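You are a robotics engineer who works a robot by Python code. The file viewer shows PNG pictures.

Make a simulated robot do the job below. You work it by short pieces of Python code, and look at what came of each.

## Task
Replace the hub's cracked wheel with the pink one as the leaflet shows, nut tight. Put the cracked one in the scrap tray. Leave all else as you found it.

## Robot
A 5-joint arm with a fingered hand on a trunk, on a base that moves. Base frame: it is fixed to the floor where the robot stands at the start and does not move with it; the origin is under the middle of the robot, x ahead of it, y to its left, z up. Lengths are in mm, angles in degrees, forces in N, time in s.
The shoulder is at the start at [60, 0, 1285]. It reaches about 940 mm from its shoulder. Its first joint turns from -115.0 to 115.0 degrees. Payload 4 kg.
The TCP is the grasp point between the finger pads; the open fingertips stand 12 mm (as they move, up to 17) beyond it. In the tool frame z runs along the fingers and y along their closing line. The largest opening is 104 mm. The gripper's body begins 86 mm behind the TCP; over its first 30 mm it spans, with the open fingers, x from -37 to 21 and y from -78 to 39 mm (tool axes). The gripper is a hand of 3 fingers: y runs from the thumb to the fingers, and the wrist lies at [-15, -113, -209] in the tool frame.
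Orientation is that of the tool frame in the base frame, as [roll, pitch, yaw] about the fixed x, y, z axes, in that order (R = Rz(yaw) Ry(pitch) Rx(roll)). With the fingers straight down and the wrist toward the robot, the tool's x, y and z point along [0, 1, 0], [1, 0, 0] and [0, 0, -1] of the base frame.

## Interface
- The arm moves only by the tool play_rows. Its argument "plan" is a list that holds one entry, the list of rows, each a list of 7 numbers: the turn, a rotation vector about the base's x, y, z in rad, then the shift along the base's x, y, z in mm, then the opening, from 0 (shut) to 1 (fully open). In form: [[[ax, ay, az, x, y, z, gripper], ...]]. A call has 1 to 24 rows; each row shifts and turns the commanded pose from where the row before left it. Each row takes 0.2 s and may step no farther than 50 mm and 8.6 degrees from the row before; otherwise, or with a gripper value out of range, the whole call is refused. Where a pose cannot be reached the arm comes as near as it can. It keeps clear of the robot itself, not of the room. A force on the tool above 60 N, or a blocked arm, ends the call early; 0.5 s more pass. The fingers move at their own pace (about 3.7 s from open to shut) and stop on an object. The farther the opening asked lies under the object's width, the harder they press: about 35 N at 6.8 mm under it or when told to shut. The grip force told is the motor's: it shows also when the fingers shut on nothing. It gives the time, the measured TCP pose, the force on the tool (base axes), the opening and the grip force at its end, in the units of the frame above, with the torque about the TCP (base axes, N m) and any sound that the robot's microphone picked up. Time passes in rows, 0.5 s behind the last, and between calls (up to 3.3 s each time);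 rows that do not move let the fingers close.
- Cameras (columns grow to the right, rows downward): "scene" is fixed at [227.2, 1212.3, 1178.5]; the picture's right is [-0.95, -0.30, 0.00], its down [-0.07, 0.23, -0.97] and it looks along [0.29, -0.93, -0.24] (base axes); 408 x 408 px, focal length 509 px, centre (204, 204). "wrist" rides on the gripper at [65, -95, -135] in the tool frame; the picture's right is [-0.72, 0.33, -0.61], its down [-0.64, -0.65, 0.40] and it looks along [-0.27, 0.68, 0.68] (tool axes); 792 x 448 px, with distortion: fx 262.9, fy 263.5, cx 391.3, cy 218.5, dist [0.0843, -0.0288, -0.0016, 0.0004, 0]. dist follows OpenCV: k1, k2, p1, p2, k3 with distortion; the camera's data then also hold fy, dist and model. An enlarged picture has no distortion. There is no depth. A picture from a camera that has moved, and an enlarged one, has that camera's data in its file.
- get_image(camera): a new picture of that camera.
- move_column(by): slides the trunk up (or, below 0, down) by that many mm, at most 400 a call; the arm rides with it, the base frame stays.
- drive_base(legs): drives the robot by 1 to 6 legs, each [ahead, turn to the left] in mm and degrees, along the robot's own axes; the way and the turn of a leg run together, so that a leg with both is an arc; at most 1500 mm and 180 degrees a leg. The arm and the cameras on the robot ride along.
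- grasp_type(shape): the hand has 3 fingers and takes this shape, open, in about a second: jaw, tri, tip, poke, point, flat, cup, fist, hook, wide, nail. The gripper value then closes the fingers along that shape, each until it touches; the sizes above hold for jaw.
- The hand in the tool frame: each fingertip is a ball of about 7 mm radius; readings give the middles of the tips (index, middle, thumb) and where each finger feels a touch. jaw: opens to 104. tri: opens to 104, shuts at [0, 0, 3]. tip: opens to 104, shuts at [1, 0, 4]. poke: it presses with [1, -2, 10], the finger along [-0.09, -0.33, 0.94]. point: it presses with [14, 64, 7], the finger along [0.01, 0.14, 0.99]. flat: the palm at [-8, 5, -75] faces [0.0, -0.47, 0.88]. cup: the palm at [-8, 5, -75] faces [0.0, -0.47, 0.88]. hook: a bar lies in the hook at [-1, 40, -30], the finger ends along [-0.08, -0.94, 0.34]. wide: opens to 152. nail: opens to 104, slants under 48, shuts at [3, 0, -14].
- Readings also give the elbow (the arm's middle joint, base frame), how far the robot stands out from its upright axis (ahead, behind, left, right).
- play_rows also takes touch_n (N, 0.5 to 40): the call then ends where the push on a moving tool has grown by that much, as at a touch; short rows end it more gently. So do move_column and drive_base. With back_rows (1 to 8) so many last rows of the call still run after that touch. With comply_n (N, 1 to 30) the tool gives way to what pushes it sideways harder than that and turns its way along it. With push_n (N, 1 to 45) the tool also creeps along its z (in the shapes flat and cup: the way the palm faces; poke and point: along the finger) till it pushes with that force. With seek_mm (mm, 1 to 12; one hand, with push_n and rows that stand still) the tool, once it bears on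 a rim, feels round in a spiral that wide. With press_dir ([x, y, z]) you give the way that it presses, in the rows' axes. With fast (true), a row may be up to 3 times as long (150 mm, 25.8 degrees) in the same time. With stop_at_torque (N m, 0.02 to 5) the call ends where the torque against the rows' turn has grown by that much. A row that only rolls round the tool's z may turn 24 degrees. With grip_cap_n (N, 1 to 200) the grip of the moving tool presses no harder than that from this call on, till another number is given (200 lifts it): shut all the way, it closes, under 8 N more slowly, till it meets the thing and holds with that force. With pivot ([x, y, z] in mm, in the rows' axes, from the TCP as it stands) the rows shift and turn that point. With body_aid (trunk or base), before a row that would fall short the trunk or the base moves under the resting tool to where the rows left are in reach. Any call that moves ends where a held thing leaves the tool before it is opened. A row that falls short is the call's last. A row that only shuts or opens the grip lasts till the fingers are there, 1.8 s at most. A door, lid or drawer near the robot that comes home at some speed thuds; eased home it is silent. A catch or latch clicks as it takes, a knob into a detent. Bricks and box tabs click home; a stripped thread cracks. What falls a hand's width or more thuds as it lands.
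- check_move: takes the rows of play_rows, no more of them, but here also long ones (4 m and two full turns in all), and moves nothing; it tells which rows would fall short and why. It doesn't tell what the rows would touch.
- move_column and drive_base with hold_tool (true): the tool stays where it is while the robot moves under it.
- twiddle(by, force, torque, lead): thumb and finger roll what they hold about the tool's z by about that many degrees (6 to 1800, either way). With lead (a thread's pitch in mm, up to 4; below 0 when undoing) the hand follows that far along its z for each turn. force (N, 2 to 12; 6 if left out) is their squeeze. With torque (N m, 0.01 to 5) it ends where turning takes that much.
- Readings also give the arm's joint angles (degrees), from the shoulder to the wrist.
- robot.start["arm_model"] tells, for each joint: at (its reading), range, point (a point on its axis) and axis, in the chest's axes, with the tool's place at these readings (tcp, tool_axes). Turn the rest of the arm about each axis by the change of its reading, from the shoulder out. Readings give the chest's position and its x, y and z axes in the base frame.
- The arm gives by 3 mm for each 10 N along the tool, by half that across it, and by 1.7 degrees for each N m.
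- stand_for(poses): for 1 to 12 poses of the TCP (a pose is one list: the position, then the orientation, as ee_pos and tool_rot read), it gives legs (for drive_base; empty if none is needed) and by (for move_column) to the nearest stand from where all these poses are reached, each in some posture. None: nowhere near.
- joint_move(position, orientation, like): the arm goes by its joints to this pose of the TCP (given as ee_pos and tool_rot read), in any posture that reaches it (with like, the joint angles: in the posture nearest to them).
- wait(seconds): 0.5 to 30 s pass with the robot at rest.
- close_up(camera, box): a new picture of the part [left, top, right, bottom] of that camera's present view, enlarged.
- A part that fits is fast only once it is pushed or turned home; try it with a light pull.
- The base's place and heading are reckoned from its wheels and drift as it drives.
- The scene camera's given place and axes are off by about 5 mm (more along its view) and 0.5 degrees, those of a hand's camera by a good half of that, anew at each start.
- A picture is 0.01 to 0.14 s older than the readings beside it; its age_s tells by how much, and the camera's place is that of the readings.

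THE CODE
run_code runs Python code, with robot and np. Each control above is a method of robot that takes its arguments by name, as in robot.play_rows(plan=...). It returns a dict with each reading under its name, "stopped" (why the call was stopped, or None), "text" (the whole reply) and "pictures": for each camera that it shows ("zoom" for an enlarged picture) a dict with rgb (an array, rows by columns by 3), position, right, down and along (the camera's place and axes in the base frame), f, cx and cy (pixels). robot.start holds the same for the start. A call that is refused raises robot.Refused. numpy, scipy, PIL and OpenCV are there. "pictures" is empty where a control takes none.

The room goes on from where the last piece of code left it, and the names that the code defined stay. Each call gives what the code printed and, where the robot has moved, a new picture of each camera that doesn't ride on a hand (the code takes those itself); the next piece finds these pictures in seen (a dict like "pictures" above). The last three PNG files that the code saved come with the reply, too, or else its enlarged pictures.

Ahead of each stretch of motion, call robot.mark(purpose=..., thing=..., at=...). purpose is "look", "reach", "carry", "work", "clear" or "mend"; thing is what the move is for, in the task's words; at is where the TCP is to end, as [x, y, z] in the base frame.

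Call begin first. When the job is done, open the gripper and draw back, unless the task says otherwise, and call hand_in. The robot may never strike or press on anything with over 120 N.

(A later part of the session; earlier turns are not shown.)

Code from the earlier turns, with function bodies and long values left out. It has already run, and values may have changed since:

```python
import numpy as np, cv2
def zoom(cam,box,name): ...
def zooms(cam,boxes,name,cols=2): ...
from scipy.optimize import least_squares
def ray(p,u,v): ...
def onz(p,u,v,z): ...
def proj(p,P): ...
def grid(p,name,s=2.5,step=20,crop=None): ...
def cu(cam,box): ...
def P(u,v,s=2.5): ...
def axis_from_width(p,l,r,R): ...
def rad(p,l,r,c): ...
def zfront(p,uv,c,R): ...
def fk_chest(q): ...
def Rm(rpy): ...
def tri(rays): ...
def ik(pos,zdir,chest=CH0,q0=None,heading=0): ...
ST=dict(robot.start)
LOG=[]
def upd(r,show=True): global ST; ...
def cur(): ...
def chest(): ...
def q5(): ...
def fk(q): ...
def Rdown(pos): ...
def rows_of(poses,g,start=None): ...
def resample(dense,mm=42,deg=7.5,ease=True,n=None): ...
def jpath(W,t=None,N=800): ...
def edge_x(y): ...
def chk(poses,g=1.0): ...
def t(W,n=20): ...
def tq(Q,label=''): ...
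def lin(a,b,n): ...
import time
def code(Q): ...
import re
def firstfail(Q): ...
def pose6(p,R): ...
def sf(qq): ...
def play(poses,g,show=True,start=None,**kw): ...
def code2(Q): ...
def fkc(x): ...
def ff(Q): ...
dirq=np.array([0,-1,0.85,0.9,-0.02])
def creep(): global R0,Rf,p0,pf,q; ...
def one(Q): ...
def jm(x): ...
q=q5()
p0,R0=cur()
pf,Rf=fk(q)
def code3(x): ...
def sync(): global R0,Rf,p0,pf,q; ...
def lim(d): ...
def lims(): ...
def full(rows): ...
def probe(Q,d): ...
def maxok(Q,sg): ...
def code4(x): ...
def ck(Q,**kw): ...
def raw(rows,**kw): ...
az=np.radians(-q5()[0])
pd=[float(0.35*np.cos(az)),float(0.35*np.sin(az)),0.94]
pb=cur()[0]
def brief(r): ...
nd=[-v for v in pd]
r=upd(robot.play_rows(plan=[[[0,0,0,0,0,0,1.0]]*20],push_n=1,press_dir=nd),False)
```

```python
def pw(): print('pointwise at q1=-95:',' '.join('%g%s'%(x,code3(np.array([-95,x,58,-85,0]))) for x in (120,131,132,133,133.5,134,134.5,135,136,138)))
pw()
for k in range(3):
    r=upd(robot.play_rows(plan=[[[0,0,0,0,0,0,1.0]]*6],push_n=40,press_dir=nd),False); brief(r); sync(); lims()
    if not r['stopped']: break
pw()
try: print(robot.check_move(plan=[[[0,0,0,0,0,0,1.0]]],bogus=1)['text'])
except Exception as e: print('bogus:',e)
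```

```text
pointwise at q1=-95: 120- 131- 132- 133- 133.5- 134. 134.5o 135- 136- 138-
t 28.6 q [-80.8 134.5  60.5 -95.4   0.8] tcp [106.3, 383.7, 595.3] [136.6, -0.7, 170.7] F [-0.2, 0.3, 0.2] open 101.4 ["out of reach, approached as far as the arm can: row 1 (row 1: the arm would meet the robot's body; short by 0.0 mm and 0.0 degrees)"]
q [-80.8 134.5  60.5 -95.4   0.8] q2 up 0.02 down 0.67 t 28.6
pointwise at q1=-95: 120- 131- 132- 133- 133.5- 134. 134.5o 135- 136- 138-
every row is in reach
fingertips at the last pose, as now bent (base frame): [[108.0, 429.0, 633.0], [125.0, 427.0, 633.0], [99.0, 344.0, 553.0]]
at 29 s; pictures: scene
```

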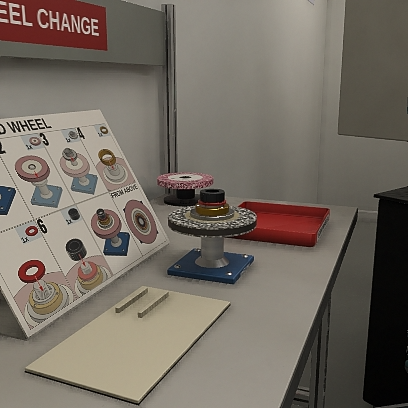

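```python
sync()
c0=np.array([q[0],134.1,61.0,-95.6,q[4]])
for tgt in ([-80.8,134.1,61,-25,0],[-80.8,134.1,61,20,0],[-80.8,134.1,45,-10,0],[-80.8,134.1,30,60,0],[-80.8,134.1,30,110,0],[-80.8,134.1,14,-60,0],[-80.8,134.1,75,-60,0]):
    print(tgt,ck([c0]+lin(c0,tgt,23)))
# near-straight elbow: does one ordinary row reach the clear zone?
for q4a in (25,18,14):
    a=np.array([-90,134.1,q4a,-45,0.]); b=np.array([-90,103,72,-63,0.])
    print(q4a,np.linalg.norm(fk(a)[0]-fk(b)[0]),a[1:4].sum()-b[1:4].sum(),ck([c0]+lin(c0,a,22)+[b]))
```

```text
[-80.8, 134.1, 61, -25, 0] every row is in reach
[-80.8, 134.1, 61, 20, 0] row 16, 17, 18, 19, 20, 21, 22, 23, 24 (row 16: body; short by 12.0 mm and 3.0 degrees
[-80.8, 134.1, 45, -10, 0] row 17, 18, 19, 20, 21, 22, 23, 24 (row 17: body; short by 7.0 mm and 2.0 degrees
[-80.8, 134.1, 30, 60, 0] row 14, 15, 16, 17, 18, 19, 20, 21, 22, 23, 24 (row 14: body; short by 8.0 mm and 3.0 degrees
[-80.8, 134.1, 30, 110, 0] row 14, 15, 16, 17, 18, 19, 20, 21, 22, 23, 24 (row 14: body; short by 22.0 mm and 7.0 degrees
[-80.8, 134.1, 14, -60, 0] row 15, 16, 17, 18, 19, 20, 21, 22, 23, 24 (row 15: body; short by 13.0 mm and 0.0 degrees
[-80.8, 134.1, 75, -60, 0] every row is in reach
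25 126.61206448481335 2.0999999999999943 row 15, 16, 17, 18, 19, 20, 21, 22, 23, 24 (row 15: body; short by 9.0 mm and 1.0 degrees
18 86.01343819912827 -4.900000000000006 row 13, 14, 15, 16, 17, 18, 19, 20, 21, 22, 23, 24 (row 13: body; short by 6.0 mm and 0.0 degrees
14 79.15712411030499 -8.900000000000006 row 13, 14, 15, 16, 17, 18, 19, 20, 21, 22, 23, 24 (row 13: body; short by 11.0 mm and 0.0 degrees
at 29 s; pictures: scene
```

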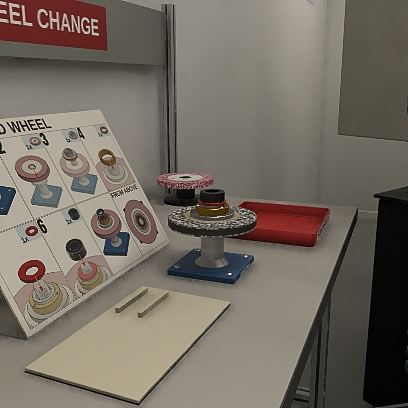

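```python
def pcode(p,R):
    s=str(chk([(np.array(p,float),R@Rf.T@R0)],1.0))
    if 'every row' in s or 'another posture' in s: return 'o'
    return 't' if 'trunk moved' in s else '-'
t0=time.time()
zs=list(range(480,20,-20)); print(zs)
for rad_ in (150,200,260,320,360,420):
    x=np.array([-80.8,134.1,61,-30,0.]); p,R=fk(x)
    u=np.array([np.cos(np.radians(80.8)),np.sin(np.radians(80.8)),0]); r0=(p-[60,0,0])@u
    print(rad_,''.join(pcode(p+u*(rad_-r0)+[0,0,z-p[2]],R) for z in zs),round(time.time()-t0))
```

```text
[480, 460, 440, 420, 400, 380, 360, 340, 320, 300, 280, 260, 240, 220, 200, 180, 160, 140, 120, 100, 80, 60, 40]
150 tttttttttt------------- 11
200 tttttttttt------------- 21
260 tttttttttttt----------- 30
320 tttttttttttt----------- 39
360 ttttttttttttttttttttttt 46
420 ttttttttttttttttttttttt 53
at 29 s; pictures: scene
```

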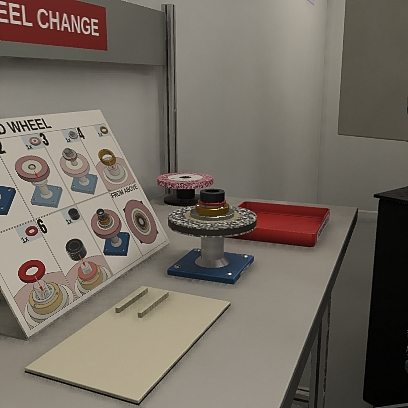

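```python
sync()
tgt=np.array([q[0],134.1,66,-57,0.])
Q=lin(q,c0,1)+lin(c0,tgt,7); print(ck(Q))
for d in (-0.6,-0.4,-0.2,0.2,0.4,0.6): print(d,ck(Q+[tgt+[0,d,0,0,0]]+[tgt+[0,d,0,0,8]]))
robot.mark(purpose='mend',thing='arm posture, on the way to the nut',at=[float(v) for v in fkc(tgt)[0]])
r=play([fkc(x) for x in Q],1.0,show=False); brief(r); sync(); lims()
Wb1=robot.get_image(camera='wrist')['pictures']['wrist']; grid(Wb1,'w.png',s=1.5,step=40)
```

```text
every row is in reach
-0.6 row 9, 10 (row 9: body; short by 3.0 mm and 0.0 degrees
-0.4 row 10 (row 10: body; short by 4.0 mm and 6.0 degrees
-0.2 every row is in reach
0.2 every row is in reach
0.4 every row is in reach
0.6 row 9 (row 9: body; short by 5.0 mm and 0.0 degrees
t 30.5 q [-81.  133.8  66.6 -57.6   0.3] tcp [82.1, 243.1, 468.5] [179.8, -0.2, 170.8] F [0.1, -0.1, 0.5] open 101.4 []
q [-81.  133.8  66.6 -57.6   0.3] q2 up 0.57 down 0.10 t 30.5
at 31 s; pictures: scene, w.png
```

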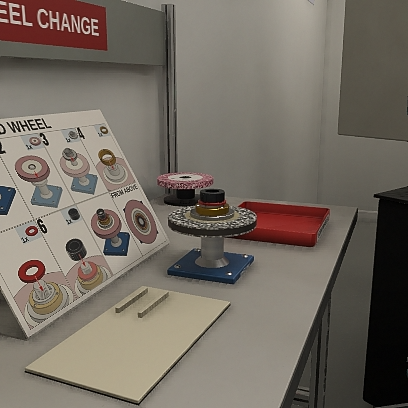

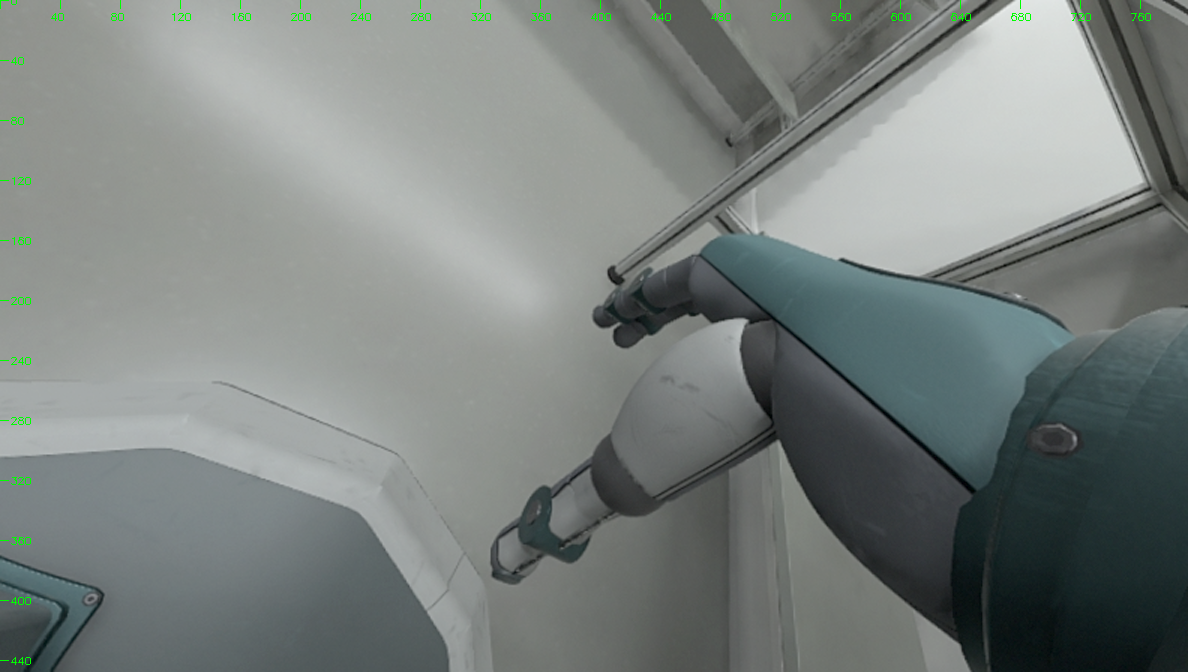

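```python
for z in (160,180,200,220,240,260):
    pts=[onz(Wb1,u/1.5,v/1.5,z) for u,v in [(222,381),(397,454),(487,583),(172,449),(356,511),(447,638),(104,595)]]
    print(z,[(round(p[0]),round(p[1]),round(np.hypot(p[0],p[1]))) for p in pts])
def zlim(xy,lo=60,hi=400):
    R=Rdown([xy[0],xy[1],0])
    if pcode([xy[0],xy[1],lo],R)!='-': return None
    for _ in range(7):
        m=(lo+hi)/2
        if pcode([xy[0],xy[1],m],R)=='-': lo=m
        else: hi=m
    return round(hi)
t0=time.time()
for azd in (70,84.8,108):
    print(azd,[(r_,zlim((60+r_*np.cos(np.radians(azd)),r_*np.sin(np.radians(azd))))) for r_ in (220,244,270,300,330,360,390)],round(time.time()-t0))
```

```text
160 [(-78, 284, 294), (76, 283, 293), (215, 207, 298), (-70, 226, 237), (69, 227, 237), (193, 160, 251), (-43, 137, 144)]
180 [(-74, 278, 288), (73, 277, 287), (205, 205, 290), (-67, 223, 233), (66, 224, 233), (185, 160, 244), (-41, 138, 144)]
200 [(-71, 272, 281), (69, 272, 280), (196, 203, 282), (-64, 220, 229), (63, 221, 229), (176, 160, 238), (-39, 139, 144)]
220 [(-67, 267, 275), (66, 266, 274), (186, 200, 274), (-60, 217, 225), (60, 218, 226), (168, 160, 232), (-37, 140, 145)]
240 [(-63, 261, 269), (63, 261, 268), (177, 198, 266), (-57, 214, 222), (57, 215, 222), (159, 160, 226), (-35, 141, 145)]
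260 [(-59, 256, 262), (60, 255, 262), (167, 196, 258), (-54, 211, 218), (54, 212, 218), (151, 160, 220), (-32, 142, 146)]
70 [(220, 336), (244, 270), (270, 270), (300, 270), (330, 265), (360, 126), (390, 89)] 16
84.8 [(220, 270), (244, 270), (270, 270), (300, 270), (330, 270), (360, 134), (390, 121)] 34
108 [(220, 400), (244, 400), (270, 400), (300, 270), (330, 270), (360, 270), (390, 129)] 53
at 31 s; pictures: scene
```

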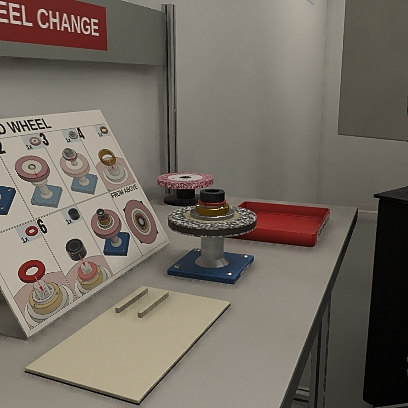

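```python
robot.mark(purpose='mend',thing='arm posture, on the way to the nut',at=[82,243,260])
r=upd(robot.move_column(by=-170),False); brief(r)
Wb2=robot.get_image(camera='wrist')['pictures']['wrist']; grid(Wb2,'w.png',s=1.5,step=40)
r=upd(robot.move_column(by=float(260-cur()[0][2]),touch_n=4),False); brief(r); print(chest())
sync(); lims()
print(''.join(code3(np.array([-81,x,58,-85,0])) for x in range(140,99,-1)))
```

```text
t 31.6 q [-81.  134.1  66.  -57.2   0.2] tcp [83.8, 243.4, 450.6] [179.9, -0.1, 170.8] F [0.6, -0.1, 0.5] open 101.4 ["stopped: the arm was blocked (arm near the robot's body); the commanded pose is now the measured one"]
t 32.8 q [-80.9 134.1  66.  -57.2   0.2] tcp [82.8, 244.4, 450.2] [179.9, -0.1, 170.8] F [0.0, -0.2, 0.3] open 101.4 ["out of reach, approached as far as the arm can: row 1 (row 1: the arm would meet the robot's body; short by 28.0 mm and 0.0 degrees)", "stopped: the arm was blocked (arm near the robot's body); the commanded pose is now the measured one"]
[   0.6    0.6 1268.2]
q [-80.9 134.1  66.  -57.2   0.2] q2 up 0.24 down 0.31 t 32.8
------o------------------------------oooo
at 33 s; pictures: scene, w.png
```

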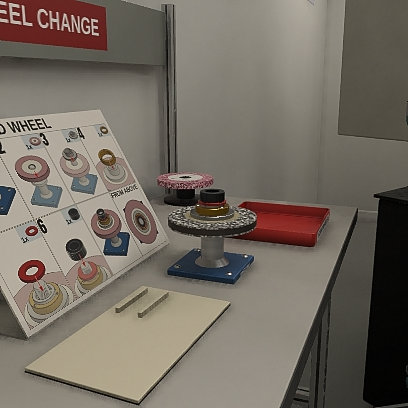

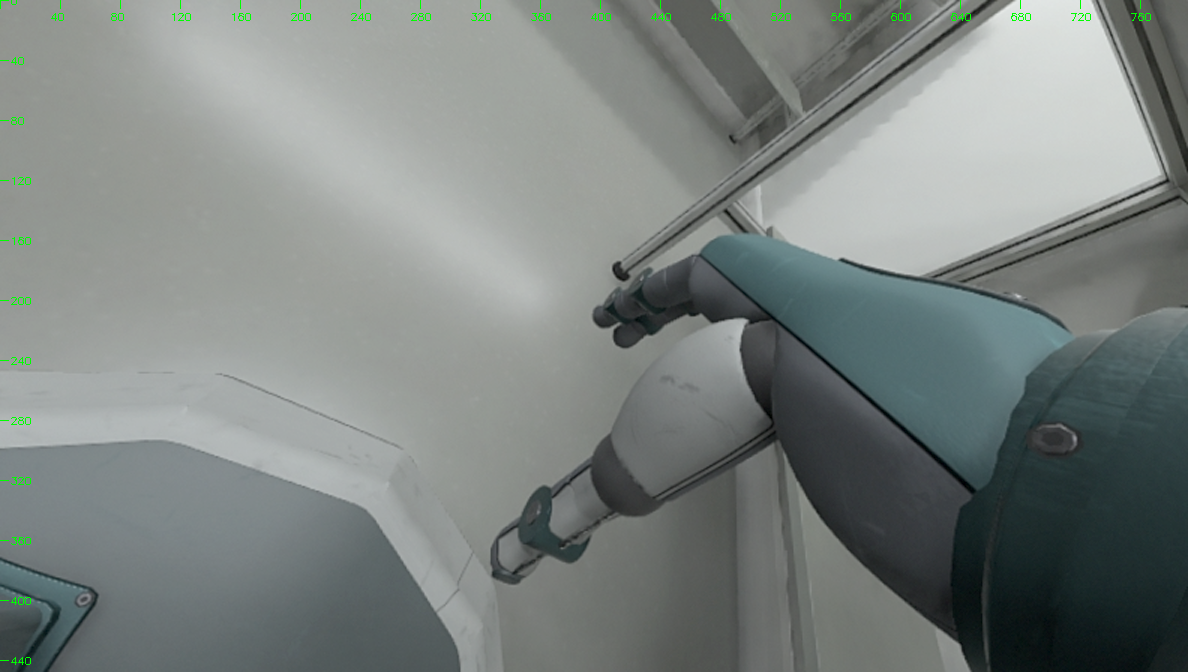

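```python
for by in (-20,-30,-45):
    r=upd(robot.move_column(by=by),False); brief(r); print('   chest',chest())
sync(); lims()
```

```text
t 33.4 q [-80.9 134.1  66.  -57.2   0.2] tcp [82.8, 244.5, 450.1] [179.9, -0.1, 170.8] F [0.2, 0.3, 0.6] open 101.4 ["stopped: the arm was blocked (arm near the robot's body); the commanded pose is now the measured one"]
   chest [   0.6    0.6 1268.2]
t 34.0 q [-80.9 134.1  66.  -57.2   0.2] tcp [82.8, 244.4, 450.1] [179.9, -0.1, 170.8] F [-0.5, -0.7, -0.3] open 101.4 ["stopped: the arm was blocked (arm near the robot's body); the commanded pose is now the measured one"]
   chest [   0.6    0.6 1268.2]
t 34.6 q [-80.9 134.1  66.  -57.2   0.2] tcp [82.8, 244.4, 450.1] [179.9, -0.1, 170.8] F [0.0, 0.1, -0.2] open 101.4 ["stopped: the arm was blocked (arm near the robot's body); the commanded pose is now the measured one"]
   chest [   0.6    0.6 1268.2]
q [-80.9 134.1  66.  -57.2   0.2] q2 up 0.24 down 0.31 t 34.6
at 35 s; pictures: scene
```

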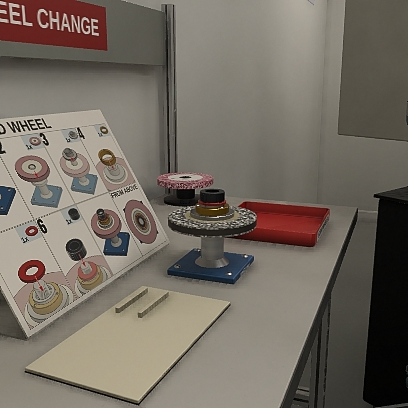

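```python
def tcode(x,dz):
    p,R=fkc(np.array(x,float)); s=str(chk([(p+[0,0,dz],R)],1.0))
    if 'every row' in s or 'another posture' in s: return 0
    m=re.search(r'trunk moved by (-?\d+)',s)
    return int(m.group(1)) if m else None
q2s=list(np.arange(124,131,1.0))+list(np.arange(131,137,0.25))+list(np.arange(137,146,1.0))
t0=time.time()
for dz in (100,50,0,-50,-100,-200,-300):
    res=[tcode([-81,x,50,-75,0],dz) for x in q2s]
    print(dz,'clear at',[x for x,t_ in zip(q2s,res) if t_==dz],'others',sorted(set(map(str,res))),round(time.time()-t0))
```

```text
100 clear at [] others ['-100', '-150', '-50', '0', '50'] 9
50 clear at [] others ['-100', '-150', '-200', '-50', '0'] 17
0 clear at [133.75, 134.0, 134.25] others ['-100', '-150', '-200', '-250', '-50', '0'] 24
-50 clear at [133.75, 134.0, 134.25] others ['-100', '-150', '-200', '-250', '-300', '-50'] 31
-100 clear at [133.75, 134.0, 134.25] others ['-100', '-150', '-200', '-250', '-300', '-350'] 38
-200 clear at [133.75, 134.0, 134.25] others ['-200', '-300', '-350', '-400', '-450', 'None'] 46
-300 clear at [133.75, 134.0, 134.25] others ['-300', '-400', '-450', '-500', 'None'] 55
at 35 s; pictures: scene
```

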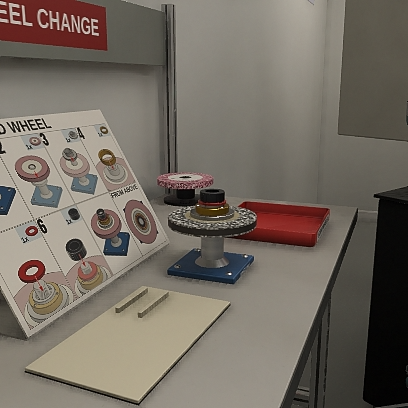

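```python
for x in ([-80.9,134.0,66,-57,0],[-80.9,134.0,60,-51,0],[-80.9,134.0,54,-45,0],[-72,134.0,54,-45,0]):
    print(x,fk(x)[0],[tcode(x,dz) for dz in (-50,-100,-150,-200,-250)])
print(r['text'])
```

```text
[-80.9, 134.0, 66, -57, 0] [ 84.57 245.39 450.49] [-50, -100, -150, None, None]
[-80.9, 134.0, 60, -51, 0] [ 90.36 281.57 443.39] [-50, -100, -150, None, None]
[-80.9, 134.0, 54, -45, 0] [ 96.25 318.29 440.16] [-50, -100, -150, None, None]
[-72, 134.0, 54, -45, 0] [144.97 308.95 440.15] [-50, -100, -150, None, None]
time: 34.6
ee_pos: [82.8, 244.4, 450.1]
tool_rot: [179.9, -0.1, 170.8]
ft_force: [0.0, 0.1, -0.2]
ft_torque: [0.0, 0.05, -0.02]
opening: 101.4
finger_force: 0.2
shape: jaw
fingertips: [[6.4, 57.7, 2.3], [-10.4, 58.3, 3.2], [0.1, -58.9, 2.8]]
joint angles: [-80.9, 134.1, 0.0, 66.0, 0.0, -57.2, 0.2]
elbow: [90.8, 215.3, 1004.3]
trunk travel left (down, up): [-780.0, 210.0]
robot x, y, heading: [-0.2, 1.2, -0.2]
stands out: [286.0, 286.0, 326.0, 326.0]
chest position: [0.6, 0.6, 1268.2]
chest axes: [[1.0, 0.0, 0.0], [0.0, 1.0, -0.0002], [0.0, 0.0002, 1.0]]
stops so far: 6
stopped: the arm was blocked (arm near the robot's body); the commanded pose is now the measured one
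at 35 s; pictures: scene
```

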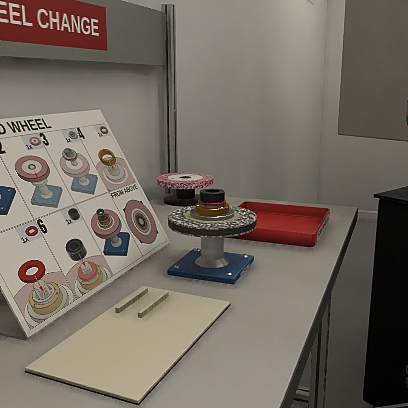

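```python
sync()
for sg in (-1,1):
  for first in (0.0,0.15,0.25,0.32):
    out=[]
    for st in (0.004,0.01,0.02,0.035,0.06):
        a=q+[0,sg*first,0,0,0]
        out.append(probe([a]+lin(a,a+[0,sg*22*st,0,0,0],22),-3*sg))
    print(sg,first,out)
```

```text
-1 0.0 ['0.38', '0.32', '0.65', '0.79', '0.65']
-1 0.15 ['0.58', '0.38', '0.65', '0.79', '0.65']
-1 0.25 ['0.65', '0.58', '0.65', '0.79', '0.65']
-1 0.32 ['0.65', '0.58', '0.65', '0.79', '0.65']
1 0.0 ['0.32', '0.25', '0.52', '0.52', '0.52']
1 0.15 ['0.52', '0.45', '0.52', '0.52', '0.52']
1 0.25 ['0.52', '0.45', '0.52', '0.52', '0.52']
1 0.32 ['0.52', '0.45', '0.52', '0.52', '0.52']
at 35 s; pictures: scene
```

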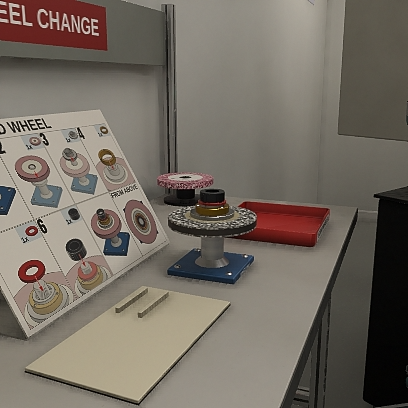

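```python
def fdirs():
    x=q5(); p,R,el,wr=fk_chest([x[0],x[1],0,x[2],0,x[3],x[4]])
    up=(el-wr)/np.linalg.norm(el-wr); az=np.radians(-x[0]); u=np.array([np.cos(az),np.sin(az),0])
    t_=u-(u@up)*up; return up,t_/np.linalg.norm(t_)
for k in range(2):
    up,t_=fdirs(); d=t_+0.22*up; d/=np.linalg.norm(d)
    r=upd(robot.play_rows(plan=[[[0,0,0,0,0,0,1.0]]*24],push_n=1,press_dir=[float(v) for v in d]),False); brief(r); sync(); lims()
    if 'out of reach' in r['text']: break
```

```text
t 39.6 q [-80.9 133.7  65.1 -55.9   0.2] tcp [86.6, 252.8, 449.2] [179.9, -0.1, 170.7] F [-0.8, 0.3, -0.1] open 101.4 []
q [-80.9 133.7  65.1 -55.9   0.2] q2 up 0.66 down -0.01 t 39.6
t 40.1 q [-80.9 133.7  65.  -55.8   0.2] tcp [85.4, 254.4, 447.8] [179.9, -0.1, 170.8] F [-0.1, -0.4, 0.1] open 101.4 ["out of reach, approached as far as the arm can: row 2 (row 2: the arm would meet the robot's body; short by 0.0 mm and 0.0 degrees)"]
q [-80.9 133.7  65.  -55.8   0.2] q2 up 0.72 down -0.01 t 40.1
at 40 s; pictures: scene
```

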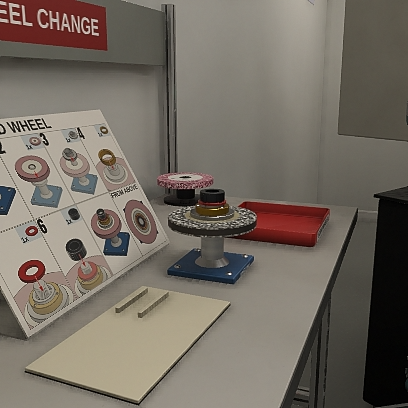

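```python
sync()
def clear_any(q1,q4,pitch,roll):
    for q2 in (134.0,134.3,133.7):
        if code3(np.array([q1,q2,q4,pitch-134-q4,roll]))!='-': return True
    return False
t0=time.time()
q1s=list(range(-70,-113,-3)); print(q1s)
for q4,pitch,roll in ((54,180,90),(60,180,90),(66,180,90),(72,180,90),(78,180,90),(84,180,90),(66,180,-90),(72,180,-90),(78,180,-90)):
    wr=fk_chest([-90,134,0,q4,0,pitch-134-q4,roll])[3]
    print(q4,pitch,roll,'wrist radial %.0f'%wr[1],''.join('o' if clear_any(a,q4,pitch,roll) else '-' for a in q1s),round(time.time()-t0))
```

```text
[-70, -73, -76, -79, -82, -85, -88, -91, -94, -97, -100, -103, -106, -109, -112]
54 180 90 wrist radial 206 ooooooooooooooo 3
60 180 90 wrist radial 169 oooooooooooooo- 6
66 180 90 wrist radial 132 oooooooo------- 15
72 180 90 wrist radial 96 oooooooo------- 26
78 180 90 wrist radial 62 ooooooooo------ 36
84 180 90 wrist radial 29 oooooooooo----- 45
66 180 -90 wrist radial 132 ooooooooooooooo 48
72 180 -90 wrist radial 96 ooooooooooooooo 52
78 180 -90 wrist radial 62 ooooooooooooooo 56
at 40 s; pictures: scene
```

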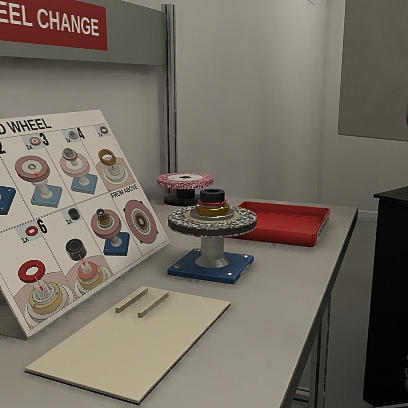

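```python
def tune(tgt,n,g=1.0):
    # rows from q to tgt, with the shoulder kept in the middle of the strip
    for first in (0.3,0.2,0.4,0.0,-0.2):
        a=q+[0,first,0,0,0]; good=[]
        for off in np.arange(-0.8,0.81,0.1):
            b=np.array(tgt,float); b[1]=a[1]+off
            if 'every row' in ck([a]+lin(a,b,n)): good.append(off)
        print('first',first,'good',np.round(good,1))
        if good:
            b=np.array(tgt,float); b[1]=a[1]+np.median(good); return [a]+lin(a,b,n)
sync()
Q=tune([-90,134,72,-26,90],13)
if Q:
    robot.mark(purpose='mend',thing='arm posture, on the way to the nut',at=[float(v) for v in fkc(Q[-1])[0]])
    r=play([fkc(x) for x in Q],0.35,show=False); brief(r); sync(); lims()
    Wc=robot.get_image(camera='wrist')['pictures']['wrist']; grid(Wc,'w.png',s=1.5,step=40)
    print([p0+R0@np.array(t) for t in ST['fingertips']],Wc['position'])
```

```text
first 0.3 good [0.2 0.3 0.4]
t 43.4 q [-89.1 134.1  72.  -26.1  88.1] tcp [25.8, 109.3, 434.6] [-143.0, 0.0, 91.1] F [0.1, -0.4, -0.6] open 36.8 []
q [-89.1 134.1  72.  -26.1  88.1] q2 up 0.25 down 0.11 t 43.4
[array([ 43.54, 115.84, 417.76]), array([ 43.32,  98.73, 416.04]), array([  3.83, 108.88, 448.15])] [ 29.1 174.9 597.4]
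at 43 s; pictures: scene, w.png
```

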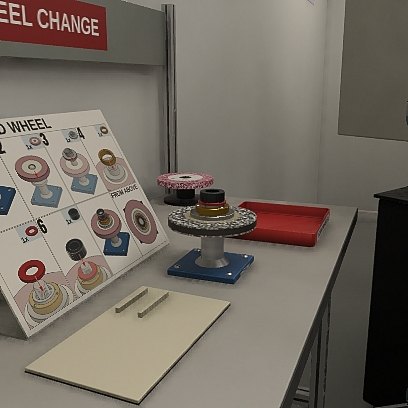

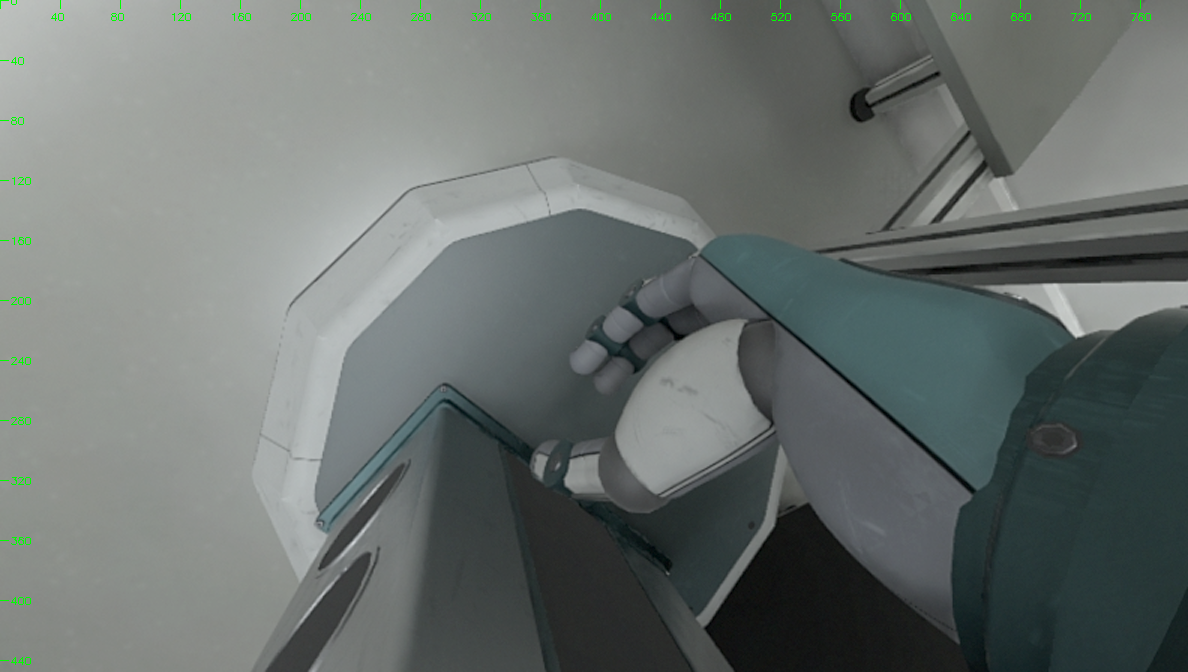

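```python
print('skirt screw',tri([(Wc['position'],ray(Wc,444/1.5,388/1.5)),(Wb1['position'],ray(Wb1,91/1.5,598/1.5))]))
for z in (245,255): print([onz(Wc,u/1.5,v/1.5,z) for u,v in [(444,402),(500,446),(665,572),(331,521)]])
def xlim(dz,y=None):
    lo,hi=-60,0
    for _ in range(7):
        m=(lo+hi)/2
        if pcode(p0+[m,0,dz],Rf)=='-': lo=m
        else: hi=m
    return round(hi+(p0+R0@np.array(ST['fingertips'][2]))[0],1)
print('thumb centre x limit by height',[(round(p0[2]+dz),xlim(dz)) for dz in (-100,-50,10,50,100,150,200,250)])
print('strip',[(a,[round(x,1) for x in np.arange(133,135.1,0.1) if code3(np.array([a,x,72,-26,90+(-90-a)]))!='-']) for a in (-90,-97,-103)])
```

```text
skirt screw (array([-36.2 , 139.3 , 259.26]), 0.3034307561866643)
[array([-47.76, 129.69, 245.  ]), array([-49.27,  66.88, 245.  ]), array([ -48.52, -153.54,  245.  ]), array([-167.13,  132.78,  245.  ])]
[array([-45.58, 130.97, 255.  ]), array([-47.04,  69.95, 255.  ]), array([ -46.32, -144.22,  255.  ]), array([-161.56,  133.97,  255.  ])]
thumb centre x limit by height [(335, -55.7), (385, -55.7), (445, -55.7), (485, -55.7), (535, -36.0), (585, -29.0), (635, -29.0), (685, -24.8)]
strip [(-90, [133.9, 134.0, 134.1, 134.2, 134.3, 134.4, 134.5]), (-97, [133.7, 133.8, 133.9, 134.0, 134.1, 134.2, 134.3, 134.4]), (-103, [133.3, 133.4, 133.5, 133.6, 133.7, 133.8, 133.9, 134.0, 134.1, 134.2, 134.3, 134.4])]
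at 43 s; pictures: scene
```

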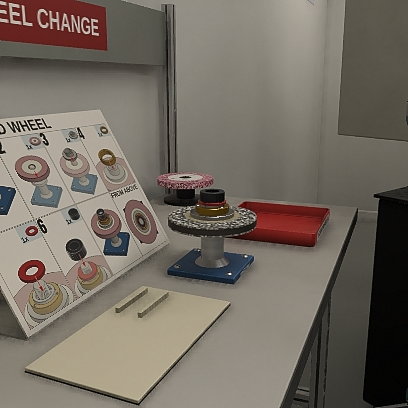

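```python
for m in (-10,-20,-30,-45,-59):
    for dz in (10,150,250):
        print(m,dz,chk([(p0+[m,0,dz],R0)],0.35)[:230].split('; with body')[0])
q1s=list(range(-88,-113,-2)); print(q1s)
for q4 in (60,66,72,78):
    print(q4,''.join('o' if clear_any(a,q4,180,90+(-90-a)) else '-' for a in q1s),''.join('o' if clear_any(a,q4,180,90) else '-' for a in q1s))
```

```text
-10 10 row 1 (row 1: the arm would meet the robot's body; short by 14.0 mm and 0.0 degrees; the last pose is in reach with the trunk moved by -200.0 mm
-10 150 row 1 (row 1: the arm would meet the robot's body; short by 151.0 mm and 0.0 degrees; the last pose is in reach with the trunk moved by -100.0 mm
-10 250 row 1 (row 1: the arm would meet the robot's body; short by 250.0 mm and 0.0 degrees; another posture of the arm reaches the last pose
-20 10 row 1 (row 1: the arm would meet the robot's body; short by 22.0 mm and 0.0 degrees; the last pose is in reach with the trunk moved by -200.0 mm
-20 150 row 1 (row 1: the arm would meet the robot's body; short by 152.0 mm and 0.0 degrees; the last pose is in reach with the trunk moved by -100.0 mm
-20 250 row 1 (row 1: the arm would meet the robot's body; short by 251.0 mm and 0.0 degrees; another posture of the arm reaches the last pose
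-30 10 row 1 (row 1: the arm would meet the robot's body; short by 30.0 mm and 0.0 degrees; no clear posture reaches the last pose from here; it does with the base -200.0 mm ahead and 0.0 to the left and the trunk moved by -150.0; with b
-30 150 row 1 (row 1: the arm would meet the robot's body; short by 153.0 mm and 0.0 degrees; the last pose is in reach with the trunk moved by 150.0 mm
-30 250 row 1 (row 1: the arm would meet the robot's body; short by 252.0 mm and 0.0 degrees; no clear posture reaches the last pose from here; it does with the base -100.0 mm ahead and 0.0 to the left
-45 10 row 1 (row 1: the arm would meet the robot's body; short by 45.0 mm and 0.0 degrees; no clear posture reaches the last pose from here; it does with the base -200.0 mm ahead and 0.0 to the left and the trunk moved by -150.0; with b
-45 150 row 1 (row 1: the arm would meet the robot's body; short by 157.0 mm and 0.0 degrees; no clear posture reaches the last pose from here; it does with the base -200.0 mm ahead and 0.0 to the left
-45 250 row 1 (row 1: the arm would meet the robot's body; short by 254.0 mm and 0.0 degrees; no clear posture reaches the last pose from here; it does with the base -200.0 mm ahead and 0.0 to the left
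-59 10 row 1 (row 1: the arm would meet the robot's body; short by 57.0 mm and 0.0 degrees; no clear posture reaches the last pose from here; it does with the base -200.0 mm ahead and 0.0 to the left and the trunk moved by -150.0; with b
-59 150 row 1 (row 1: the arm would meet the robot's body; short by 161.0 mm and 0.0 degrees; no clear posture reaches the last pose from here; it does with the base -200.0 mm ahead and 0.0 to the left
-59 250 row 1 (row 1: the arm would meet the robot's body; short by 257.0 mm and 0.0 degrees; no clear posture reaches the last pose from here; it does with the base -200.0 mm ahead and 0.0 to the left
[-88, -90, -92, -94, -96, -98, -100, -102, -104, -106, -108, -110, -112]
60 ooooooooooooo ooooooooooooo
66 oooooooooo--- ooooooooo----
72 ooooooooooooo ooooooooooo--
78 ooooooooooooo ooooooooooooo
at 43 s; pictures: scene
```

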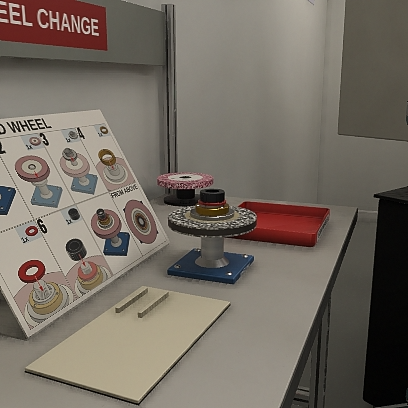

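```python
sync()
tgt=np.array([-103.5,134.0,72,-26,75.5])
Q=lin(q,tgt,3); print(ck(Q))
def thumb(): return cur()[0]+cur()[1]@np.array(ST['fingertips'][2])
if 'every row' in ck(Q):
    robot.mark(purpose='mend',thing='arm posture, on the way to the nut',at=[float(v) for v in fkc(Q[-1])[0]])
    r=play([fkc(x) for x in Q],0.35,show=False); brief(r); print('thumb',thumb())
    r=upd(robot.play_rows(plan=[[[0,0,0,0,0,0,0.62]]]),False); brief(r); print('thumb',thumb())
    sync(); lims()
    def bandmap(q1s):
        q2s=np.arange(140,99,-1.0)
        print('     '+''.join(str(int(x)//10%10) for x in q2s));print('     '+''.join(str(int(x)%10) for x in q2s))
        for q1 in q1s: print('%4d'%q1,''.join(code3(np.array([q1,q2,58,-85,0])) for q2 in q2s))
    bandmap((-111,-103,-90,-70))
    Wc=robot.get_image(camera='wrist')['pictures']['wrist']; grid(Wc,'w.png',s=1.5,step=40)
```

```text
every row is in reach
Traceback (most recent call last):
  File "code59", line 8, in <module>
    r=play([fkc(x) for x in Q],0.35,show=False); brief(r); print('thumb',thumb())
  File "code17", line 4, in play
    r=robot.play_rows(plan=[rows],**kw); upd(r,show);
Refused: row 1 steps farther than a row can; nothing moved
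at 43 s; pictures: scene
```

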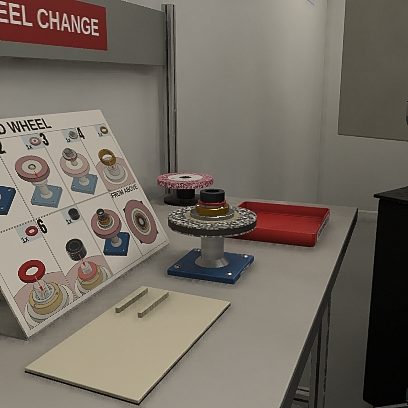

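```python
sync()
def bandmap(q1s):
    q2s=np.arange(140,99,-1.0)
    print('     '+''.join(str(int(x)//10%10) for x in q2s));print('     '+''.join(str(int(x)%10) for x in q2s))
    for q1 in q1s: print('%4d'%q1,''.join(code3(np.array([q1,q2,58,-85,0])) for q2 in q2s))
tgt=np.array([-103.5,134.0,72,-26,102.5])
Q=lin(q,tgt,3); print(ck(Q),fkc(tgt)[0])
if 'every row' in ck(Q):
    robot.mark(purpose='mend',thing='arm posture, on the way to the nut',at=[float(v) for v in fkc(Q[-1])[0]])
    r=play([fkc(x) for x in Q],0.35,show=False); brief(r); print('thumb',thumb())
    g=(36.8+(thumb()[0]+32.5)/0.44)/104; print(g)
    r=upd(robot.play_rows(plan=[[[0,0,0,0,0,0,float(g)]]]),False); brief(r); print('thumb',thumb())
    sync(); lims()
    bandmap((-111,-103,-90,-70))
    Wc=robot.get_image(camera='wrist')['pictures']['wrist']; grid(Wc,'w.png',s=1.5,step=40)
```

```text
every row is in reach [  1.81 107.69 434.77]
t 44.3 q [-104.1  134.    71.9  -25.9  103. ] tcp [0.2, 109.3, 434.5] [-143.1, 0.0, 91.1] F [0.0, 0.6, -0.6] open 36.8 []
thumb [-21.79 108.88 448.01]
0.5879184607029135
t 45.3 q [-104.   134.    71.9  -25.9  102.9] tcp [0.5, 109.3, 434.5] [-143.1, 0.0, 91.2] F [-0.1, -0.1, 0.1] open 60.1 []
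thumb [-31.81 109.02 454.76]
q [-104.   134.    71.9  -25.9  102.9] q2 up 0.32 down 0.19 t 45.3
     43333333333222222222211111111110000000000
     09876543210987654321098765432109876543210
-111 -------o---------------------------------
-103 -------------------------------------oooo
 -90 ------o------------------------------oooo
 -70 ------oo------------------------------ooo
at 45 s; pictures: scene, w.png
```

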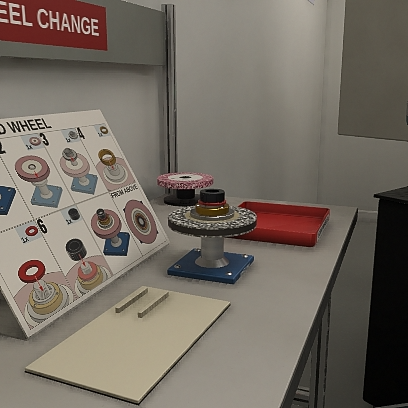

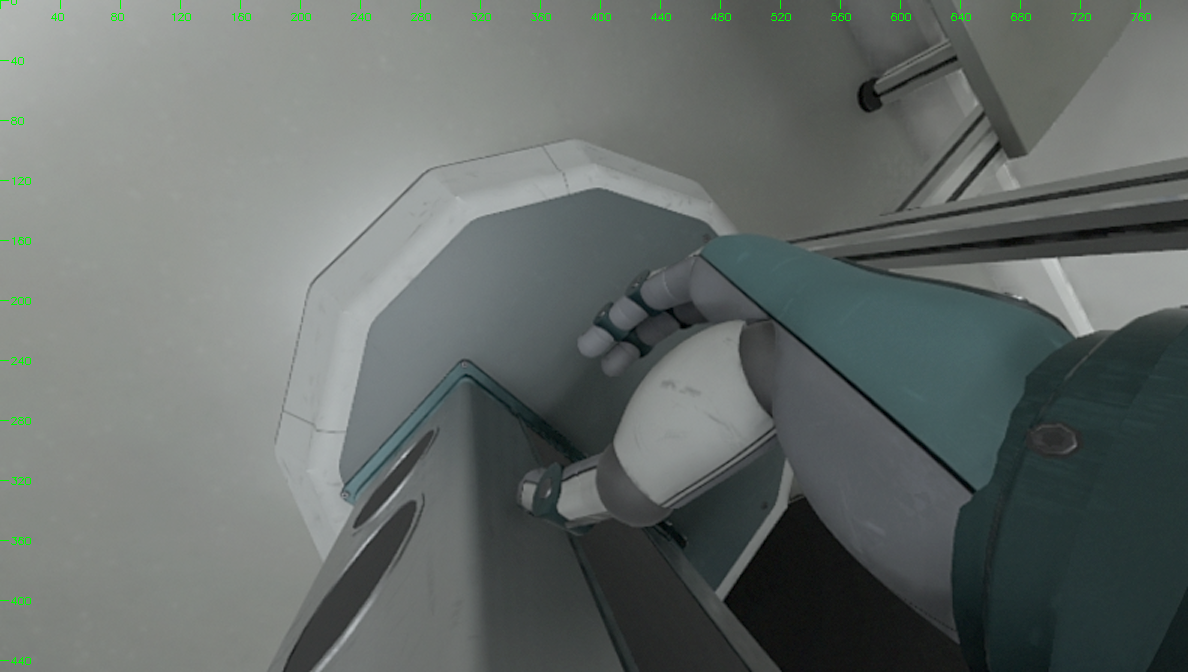

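```python
def xprobe(): print('push to -x:',raw([[0,0,0,-30,0,0,0.6]]),'| +x',raw([[0,0,0,30,0,0,0.6]]))
xprobe()
r=upd(robot.play_rows(plan=[[[0,0,0,0,0,0,0.69]]]),False); brief(r); print('thumb',thumb(),[l for l in r['text'].split('\n') if 'touch' in l or 'finger' in l])
sync(); lims(); xprobe()
bandmap((-90,-70))
```

```text
push to -x: row 1 (row 1: body; short by 30.0 mm and 0.0 degrees | +x every row is in reach
t 46.4 q [-103.8  134.    71.9  -25.9  102.7] tcp [2.0, 107.9, 433.7] [-143.1, 0.0, 91.1] F [1.4, -0.1, 0.0] open 70.2 []
thumb [-33.15 107.63 457.34] ['finger_force: 0.1', 'fingertips: [[6.0, 43.3, 3.1], [-11.3, 43.1, 3.0], [0.4, -42.3, 2.2]]', 'touch: [-, -, [3.9, -46.8, 11.9]]']
q [-103.8  134.    71.9  -25.9  102.7] q2 up 0.32 down -0.02 t 46.4
push to -x: row 1 (row 1: body; short by 30.0 mm and 0.0 degrees | +x every row is in reach
     43333333333222222222211111111110000000000
     09876543210987654321098765432109876543210
 -90 ------o------------------------------oooo
 -70 -------o------------------------------ooo
at 46 s; pictures: scene
```

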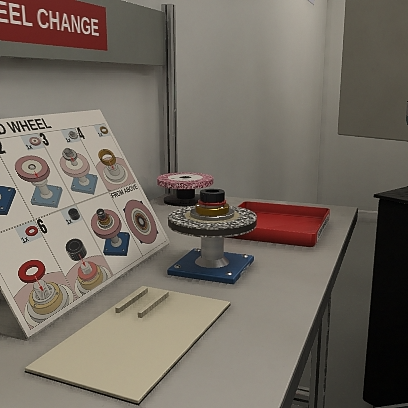

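```python
Wd=robot.get_image(camera='wrist')['pictures']['wrist']
r=upd(robot.play_rows(plan=[[[0,0,0,0,0,0,0.4]]]),False); brief(r); print('thumb',thumb(),[l for l in r['text'].split('\n') if 'touch' in l])
We=robot.get_image(camera='wrist')['pictures']['wrist']
def shift(a,b,box):
    x0,y0,x1,y1=box; A=cv2.GaussianBlur(cv2.cvtColor(a['rgb'],cv2.COLOR_RGB2GRAY).astype(np.float32),(0,0),1)[y0:y1,x0:x1]; B=cv2.GaussianBlur(cv2.cvtColor(b['rgb'],cv2.COLOR_RGB2GRAY).astype(np.float32),(0,0),1)[y0:y1,x0:x1]
    M=np.eye(2,3,dtype=np.float32); cv2.findTransformECC(A,B,M,cv2.MOTION_TRANSLATION); return M[:,2]
for box in ([230,90,420,150],[555,25,700,120],[200,340,290,440]):
    print(box,shift(Wc,Wd,box),shift(Wc,We,box))
for L in LOG[-4:]: print(L['ee_pos'],L['joint angles'],L['elbow'],L['ft_force'])
```

```text
t 47.7 q [-104.   134.    71.9  -25.9  102.9] tcp [1.6, 108.0, 433.7] [-143.1, 0.0, 91.2] F [0.4, -0.2, -0.2] open 38.3 []
thumb [-20.85 108.63 446.79] []
[230, 90, 420, 150] [-0.27  0.13] [-0.    0.01]
[555, 25, 700, 120] [-0.2  0. ] [-0.01  0.04]
[200, 340, 290, 440] [-0.59  0.38] [ 0.04 -0.02]
[0.2, 109.3, 434.5] [-104.1, 134.0, 0.0, 71.9, 0.0, -25.9, 103.0] [7.5, 211.5, 1005.7] [0.0, 0.6, -0.6]
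[0.5, 109.3, 434.5] [-104.0, 134.0, 0.0, 71.9, 0.0, -25.9, 102.9] [7.5, 211.5, 1005.7] [-0.1, -0.1, 0.1]
[2.0, 107.9, 433.7] [-103.8, 134.0, 0.0, 71.9, 0.0, -25.9, 102.7] [5.0, 214.2, 1004.2] [1.4, -0.1, 0.0]
[1.6, 108.0, 433.7] [-104.0, 134.0, 0.0, 71.9, 0.0, -25.9, 102.9] [6.9, 213.1, 1005.0] [0.4, -0.2, -0.2]
at 48 s; pictures: scene
```

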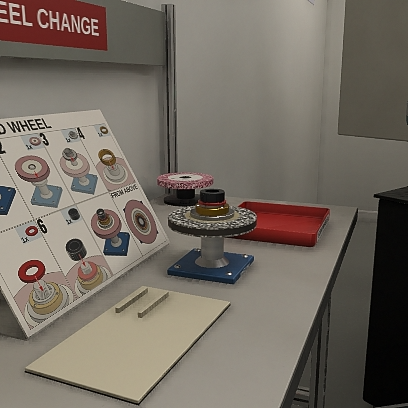

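```python
sync(); lims()
def tune2(tgt,n,first=0.0):
    a=q+[0,first,0,0,0]; good=[]
    for off in np.arange(-0.8,0.81,0.1):
        b=np.array(tgt,float); b[1]=a[1]+off
        if 'every row' in ck(lin(a,b,n)): good.append(off)
    print('good',np.round(good,1))
    if good:
        b=np.array(tgt,float); b[1]=a[1]+np.median(good); return lin(a,b,n)
Q=tune2([-88,134,60,-65,20],13)
robot.mark(purpose='mend',thing='arm posture, on the way to the nut',at=[float(v) for v in fkc(Q[-1])[0]])
r=play([fkc(x) for x in Q],0.4,show=False,stop_at_torque=0.02); brief(r); sync(); lims()
```

```text
q [-104.   134.    71.9  -25.9  102.9] q2 up 0.32 down 0.66 t 47.7
good [-0.1 -0.   0.1]
t 50.4 q [-89.6 133.9  61.7 -60.6  29.7] tcp [32.5, 308.0, 470.5] [175.9, -20.4, 157.6] F [-0.5, -0.2, -0.2] open 38.9 ["out of reach, approached as far as the arm can: row 12 (row 12: the arm would meet the robot's body; short by 10.0 mm and 3.0 degrees)"]
q [-89.6 133.9  61.7 -60.6  29.7] q2 up 0.45 down -0.02 t 50.4
at 50 s; pictures: scene
```

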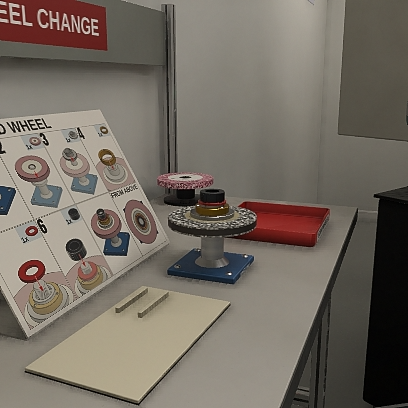

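```python
def tryjm():
    for x in ([-84,60,115,-45,0],[-88,98,100,-80,0]):
        if jm(x): return True
    return False
if not tryjm():
    for by in (-2,-8,-16,4,12):
        r=upd(robot.move_column(by=by),False); print(by,end=' '); brief(r); print('   chest',chest()); sync(); lims()
```

```text
[-84, 60, 115, -45, 0] [102. 538. 877.] refused: it found no way there; nothing moved
[-88, 98, 100, -80, 0] [ 61. 449. 694.] refused: it found no way there; nothing moved
-2 t 51.0 q [-89.6 134.5  60.9 -60.3  29.8] tcp [31.7, 309.6, 468.6] [176.2, -20.5, 157.3] F [-0.2, -0.1, -0.7] open 38.9 []
   chest [   0.6    0.6 1268.2]
q [-89.6 134.5  60.9 -60.3  29.8] q2 up 0.52 down -0.01 t 51.0
-8 t 51.6 q [-89.6 134.4  60.9 -60.3  29.8] tcp [31.8, 309.9, 468.8] [176.2, -20.5, 157.3] F [0.0, 0.0, -0.2] open 38.9 ["stopped: the arm was blocked (arm near the robot's body); the commanded pose is now the measured one"]
   chest [   0.6    0.6 1268.2]
q [-89.6 134.4  60.9 -60.3  29.8] q2 up -0.01 down 0.39 t 51.6
-16 t 52.2 q [-89.6 134.4  60.9 -60.3  29.8] tcp [31.8, 309.9, 468.8] [176.2, -20.5, 157.3] F [0.0, -0.6, 0.4] open 38.9 ["stopped: the arm was blocked (arm near the robot's body); the commanded pose is now the measured one"]
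   chest [   0.6    0.6 1268.2]
q [-89.6 134.4  60.9 -60.3  29.8] q2 up -0.01 down 0.32 t 52.2
4 t 52.9 q [-89.6 134.5  60.8 -60.3  29.9] tcp [31.7, 309.9, 468.6] [176.2, -20.5, 157.3] F [-0.7, -0.2, -0.2] open 38.9 ["stopped: the arm was blocked (arm near the robot's body); the commanded pose is now the measured one"]
   chest [   0.6    0.6 1268.2]
q [-89.6 134.5  60.8 -60.3  29.9] q2 up -0.01 down 0.39 t 52.9
12 t 53.7 q [-89.5 134.6  60.7 -60.2  29.8] tcp [31.5, 308.3, 478.9] [176.2, -20.5, 157.3] F [-0.5, -1.1, 0.9] open 38.9 []
   chest [   0.4    0.3 1280.1]
q [-89.5 134.6  60.7 -60.2  29.8] q2 up -0.01 down 0.39 t 53.7
at 54 s; pictures: scene
```

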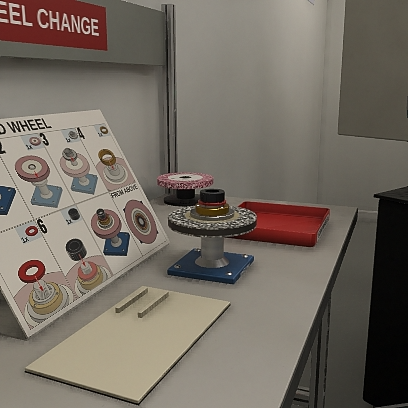

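```python
print('strip',[(a,[round(x,1) for x in np.arange(133,135.6,0.1) if code3(np.array([a,x,61,-60,30]))!='-']) for a in (-81,-90,-97)])
if not tryjm():
    for x in ([-89.5,135.2,60,-60,29.8],[-89.5,137,58,-60,29.8]):
        if jm(x): break
```

```text
strip [(-81, [133.9, 134.0, 134.1, 134.2, 134.3, 134.4, 134.5, 134.6, 134.7]), (-90, [133.9, 134.0, 134.1, 134.2, 134.3, 134.4, 134.5, 134.6, 134.7]), (-97, [134.0, 134.1, 134.2, 134.3, 134.4, 134.5, 134.6, 134.7])]
[-84, 60, 115, -45, 0] [102. 537. 889.] refused: it found no way there; nothing moved
[-88, 98, 100, -80, 0] [ 61. 449. 706.] refused: it found no way there; nothing moved
[-89.5, 135.2, 60, -60, 29.8] [ 32. 306. 478.] refused: it found no way there; nothing moved
[-89.5, 137, 58, -60, 29.8] [ 32. 299. 472.] refused: it found no way there; nothing moved
at 54 s; pictures: scene
```

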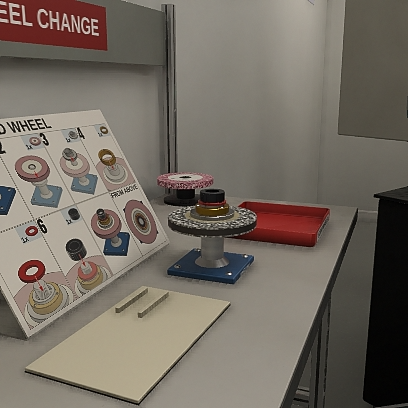

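```python
sync(); t0=time.time(); rng=np.random.default_rng(0); n=0; msgs={}; done=False
def jm_quiet(x,like=True):
    p6=pose6(*fk(x))
    kw=dict(like=[float(x[0]),float(x[1]),0,float(x[2]),0,float(x[3]),float(x[4])]) if like else {}
    try:
        r=robot.joint_move(position=p6[:3],orientation=p6[3:],**kw); upd(r); return True
    except robot.Refused as e: msgs[str(e)]=msgs.get(str(e),0)+1; return False
goals=[]
for q2 in (103.5,101):
    f=lambda y: fk([q[0],q2,y[0],y[1],q[4]])[0]-fk(q)[0]
    y=least_squares(f,[100,-30]).x; goals.append([q[0],q2,y[0],y[1],q[4]])
    goals+= [[q[0],q2,q[2],q[3],q[4]],[q[0],q2,90,-60,q[4]],[q[0],q2,110,-80,q[4]]]
while len(goals)<70:
    goals.append([rng.uniform(-103,-84),rng.uniform(0,102),rng.uniform(40,140),rng.uniform(-100,0),rng.uniform(-30,60)])
for i,x in enumerate(goals):
    n+=1
    if jm_quiet(x,like=(i%3!=2)): done=True; break
    if time.time()-t0>200: break
print(n,done,msgs,time.time()-t0)
```

```text
70 False {'it found no way there; nothing moved': 70} 95.01728463172913
at 54 s; pictures: scene
```

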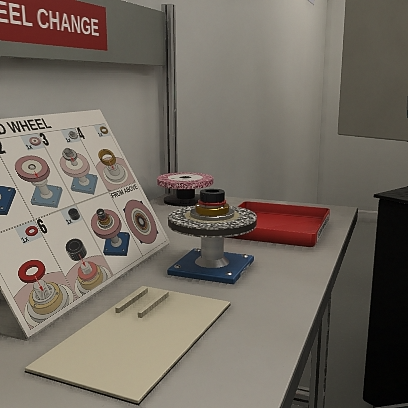

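```python
sync()
a=q+[3,-0.3,0,-3,-5]; b=np.array([-71,134.2,66,-90,-10.])
Q=[a]+lin(a,b,7); print(ck(Q),fkc(b)[0])
robot.mark(purpose='reach',thing='nut',at=[465,414,988])
if 'every row' in ck(Q):
    r=play([fkc(x) for x in Q],0.1,show=False); brief(r); sync(); lims()
    r=upd(robot.move_column(by=192),False); brief(r); print(chest()); sync(); lims()
```

```text
every row is in reach [161.19 322.69 553.32]
t 55.8 q [-71.2 134.1  66.  -89.7 -10. ] tcp [159.3, 324.0, 553.9] [147.7, 9.4, 164.7] F [0.9, -0.4, 0.0] open 10.4 []
q [-71.2 134.1  66.  -89.7 -10. ] q2 up 0.21 down 1.35 t 55.8
t 58.5 q [-71.2 132.6  68.6 -90.9 -10. ] tcp [161.4, 324.5, 729.5] [147.6, 9.3, 164.7] F [-0.1, -0.2, 0.9] open 10.4 ["stopped: the arm was blocked (arm near the robot's body); the commanded pose is now the measured one"]
[   0.5    0.7 1447.8]
q [-71.2 132.6  68.6 -90.9 -10. ] q2 up 0.82 down 0.10 t 58.5
at 58 s; pictures: scene
```

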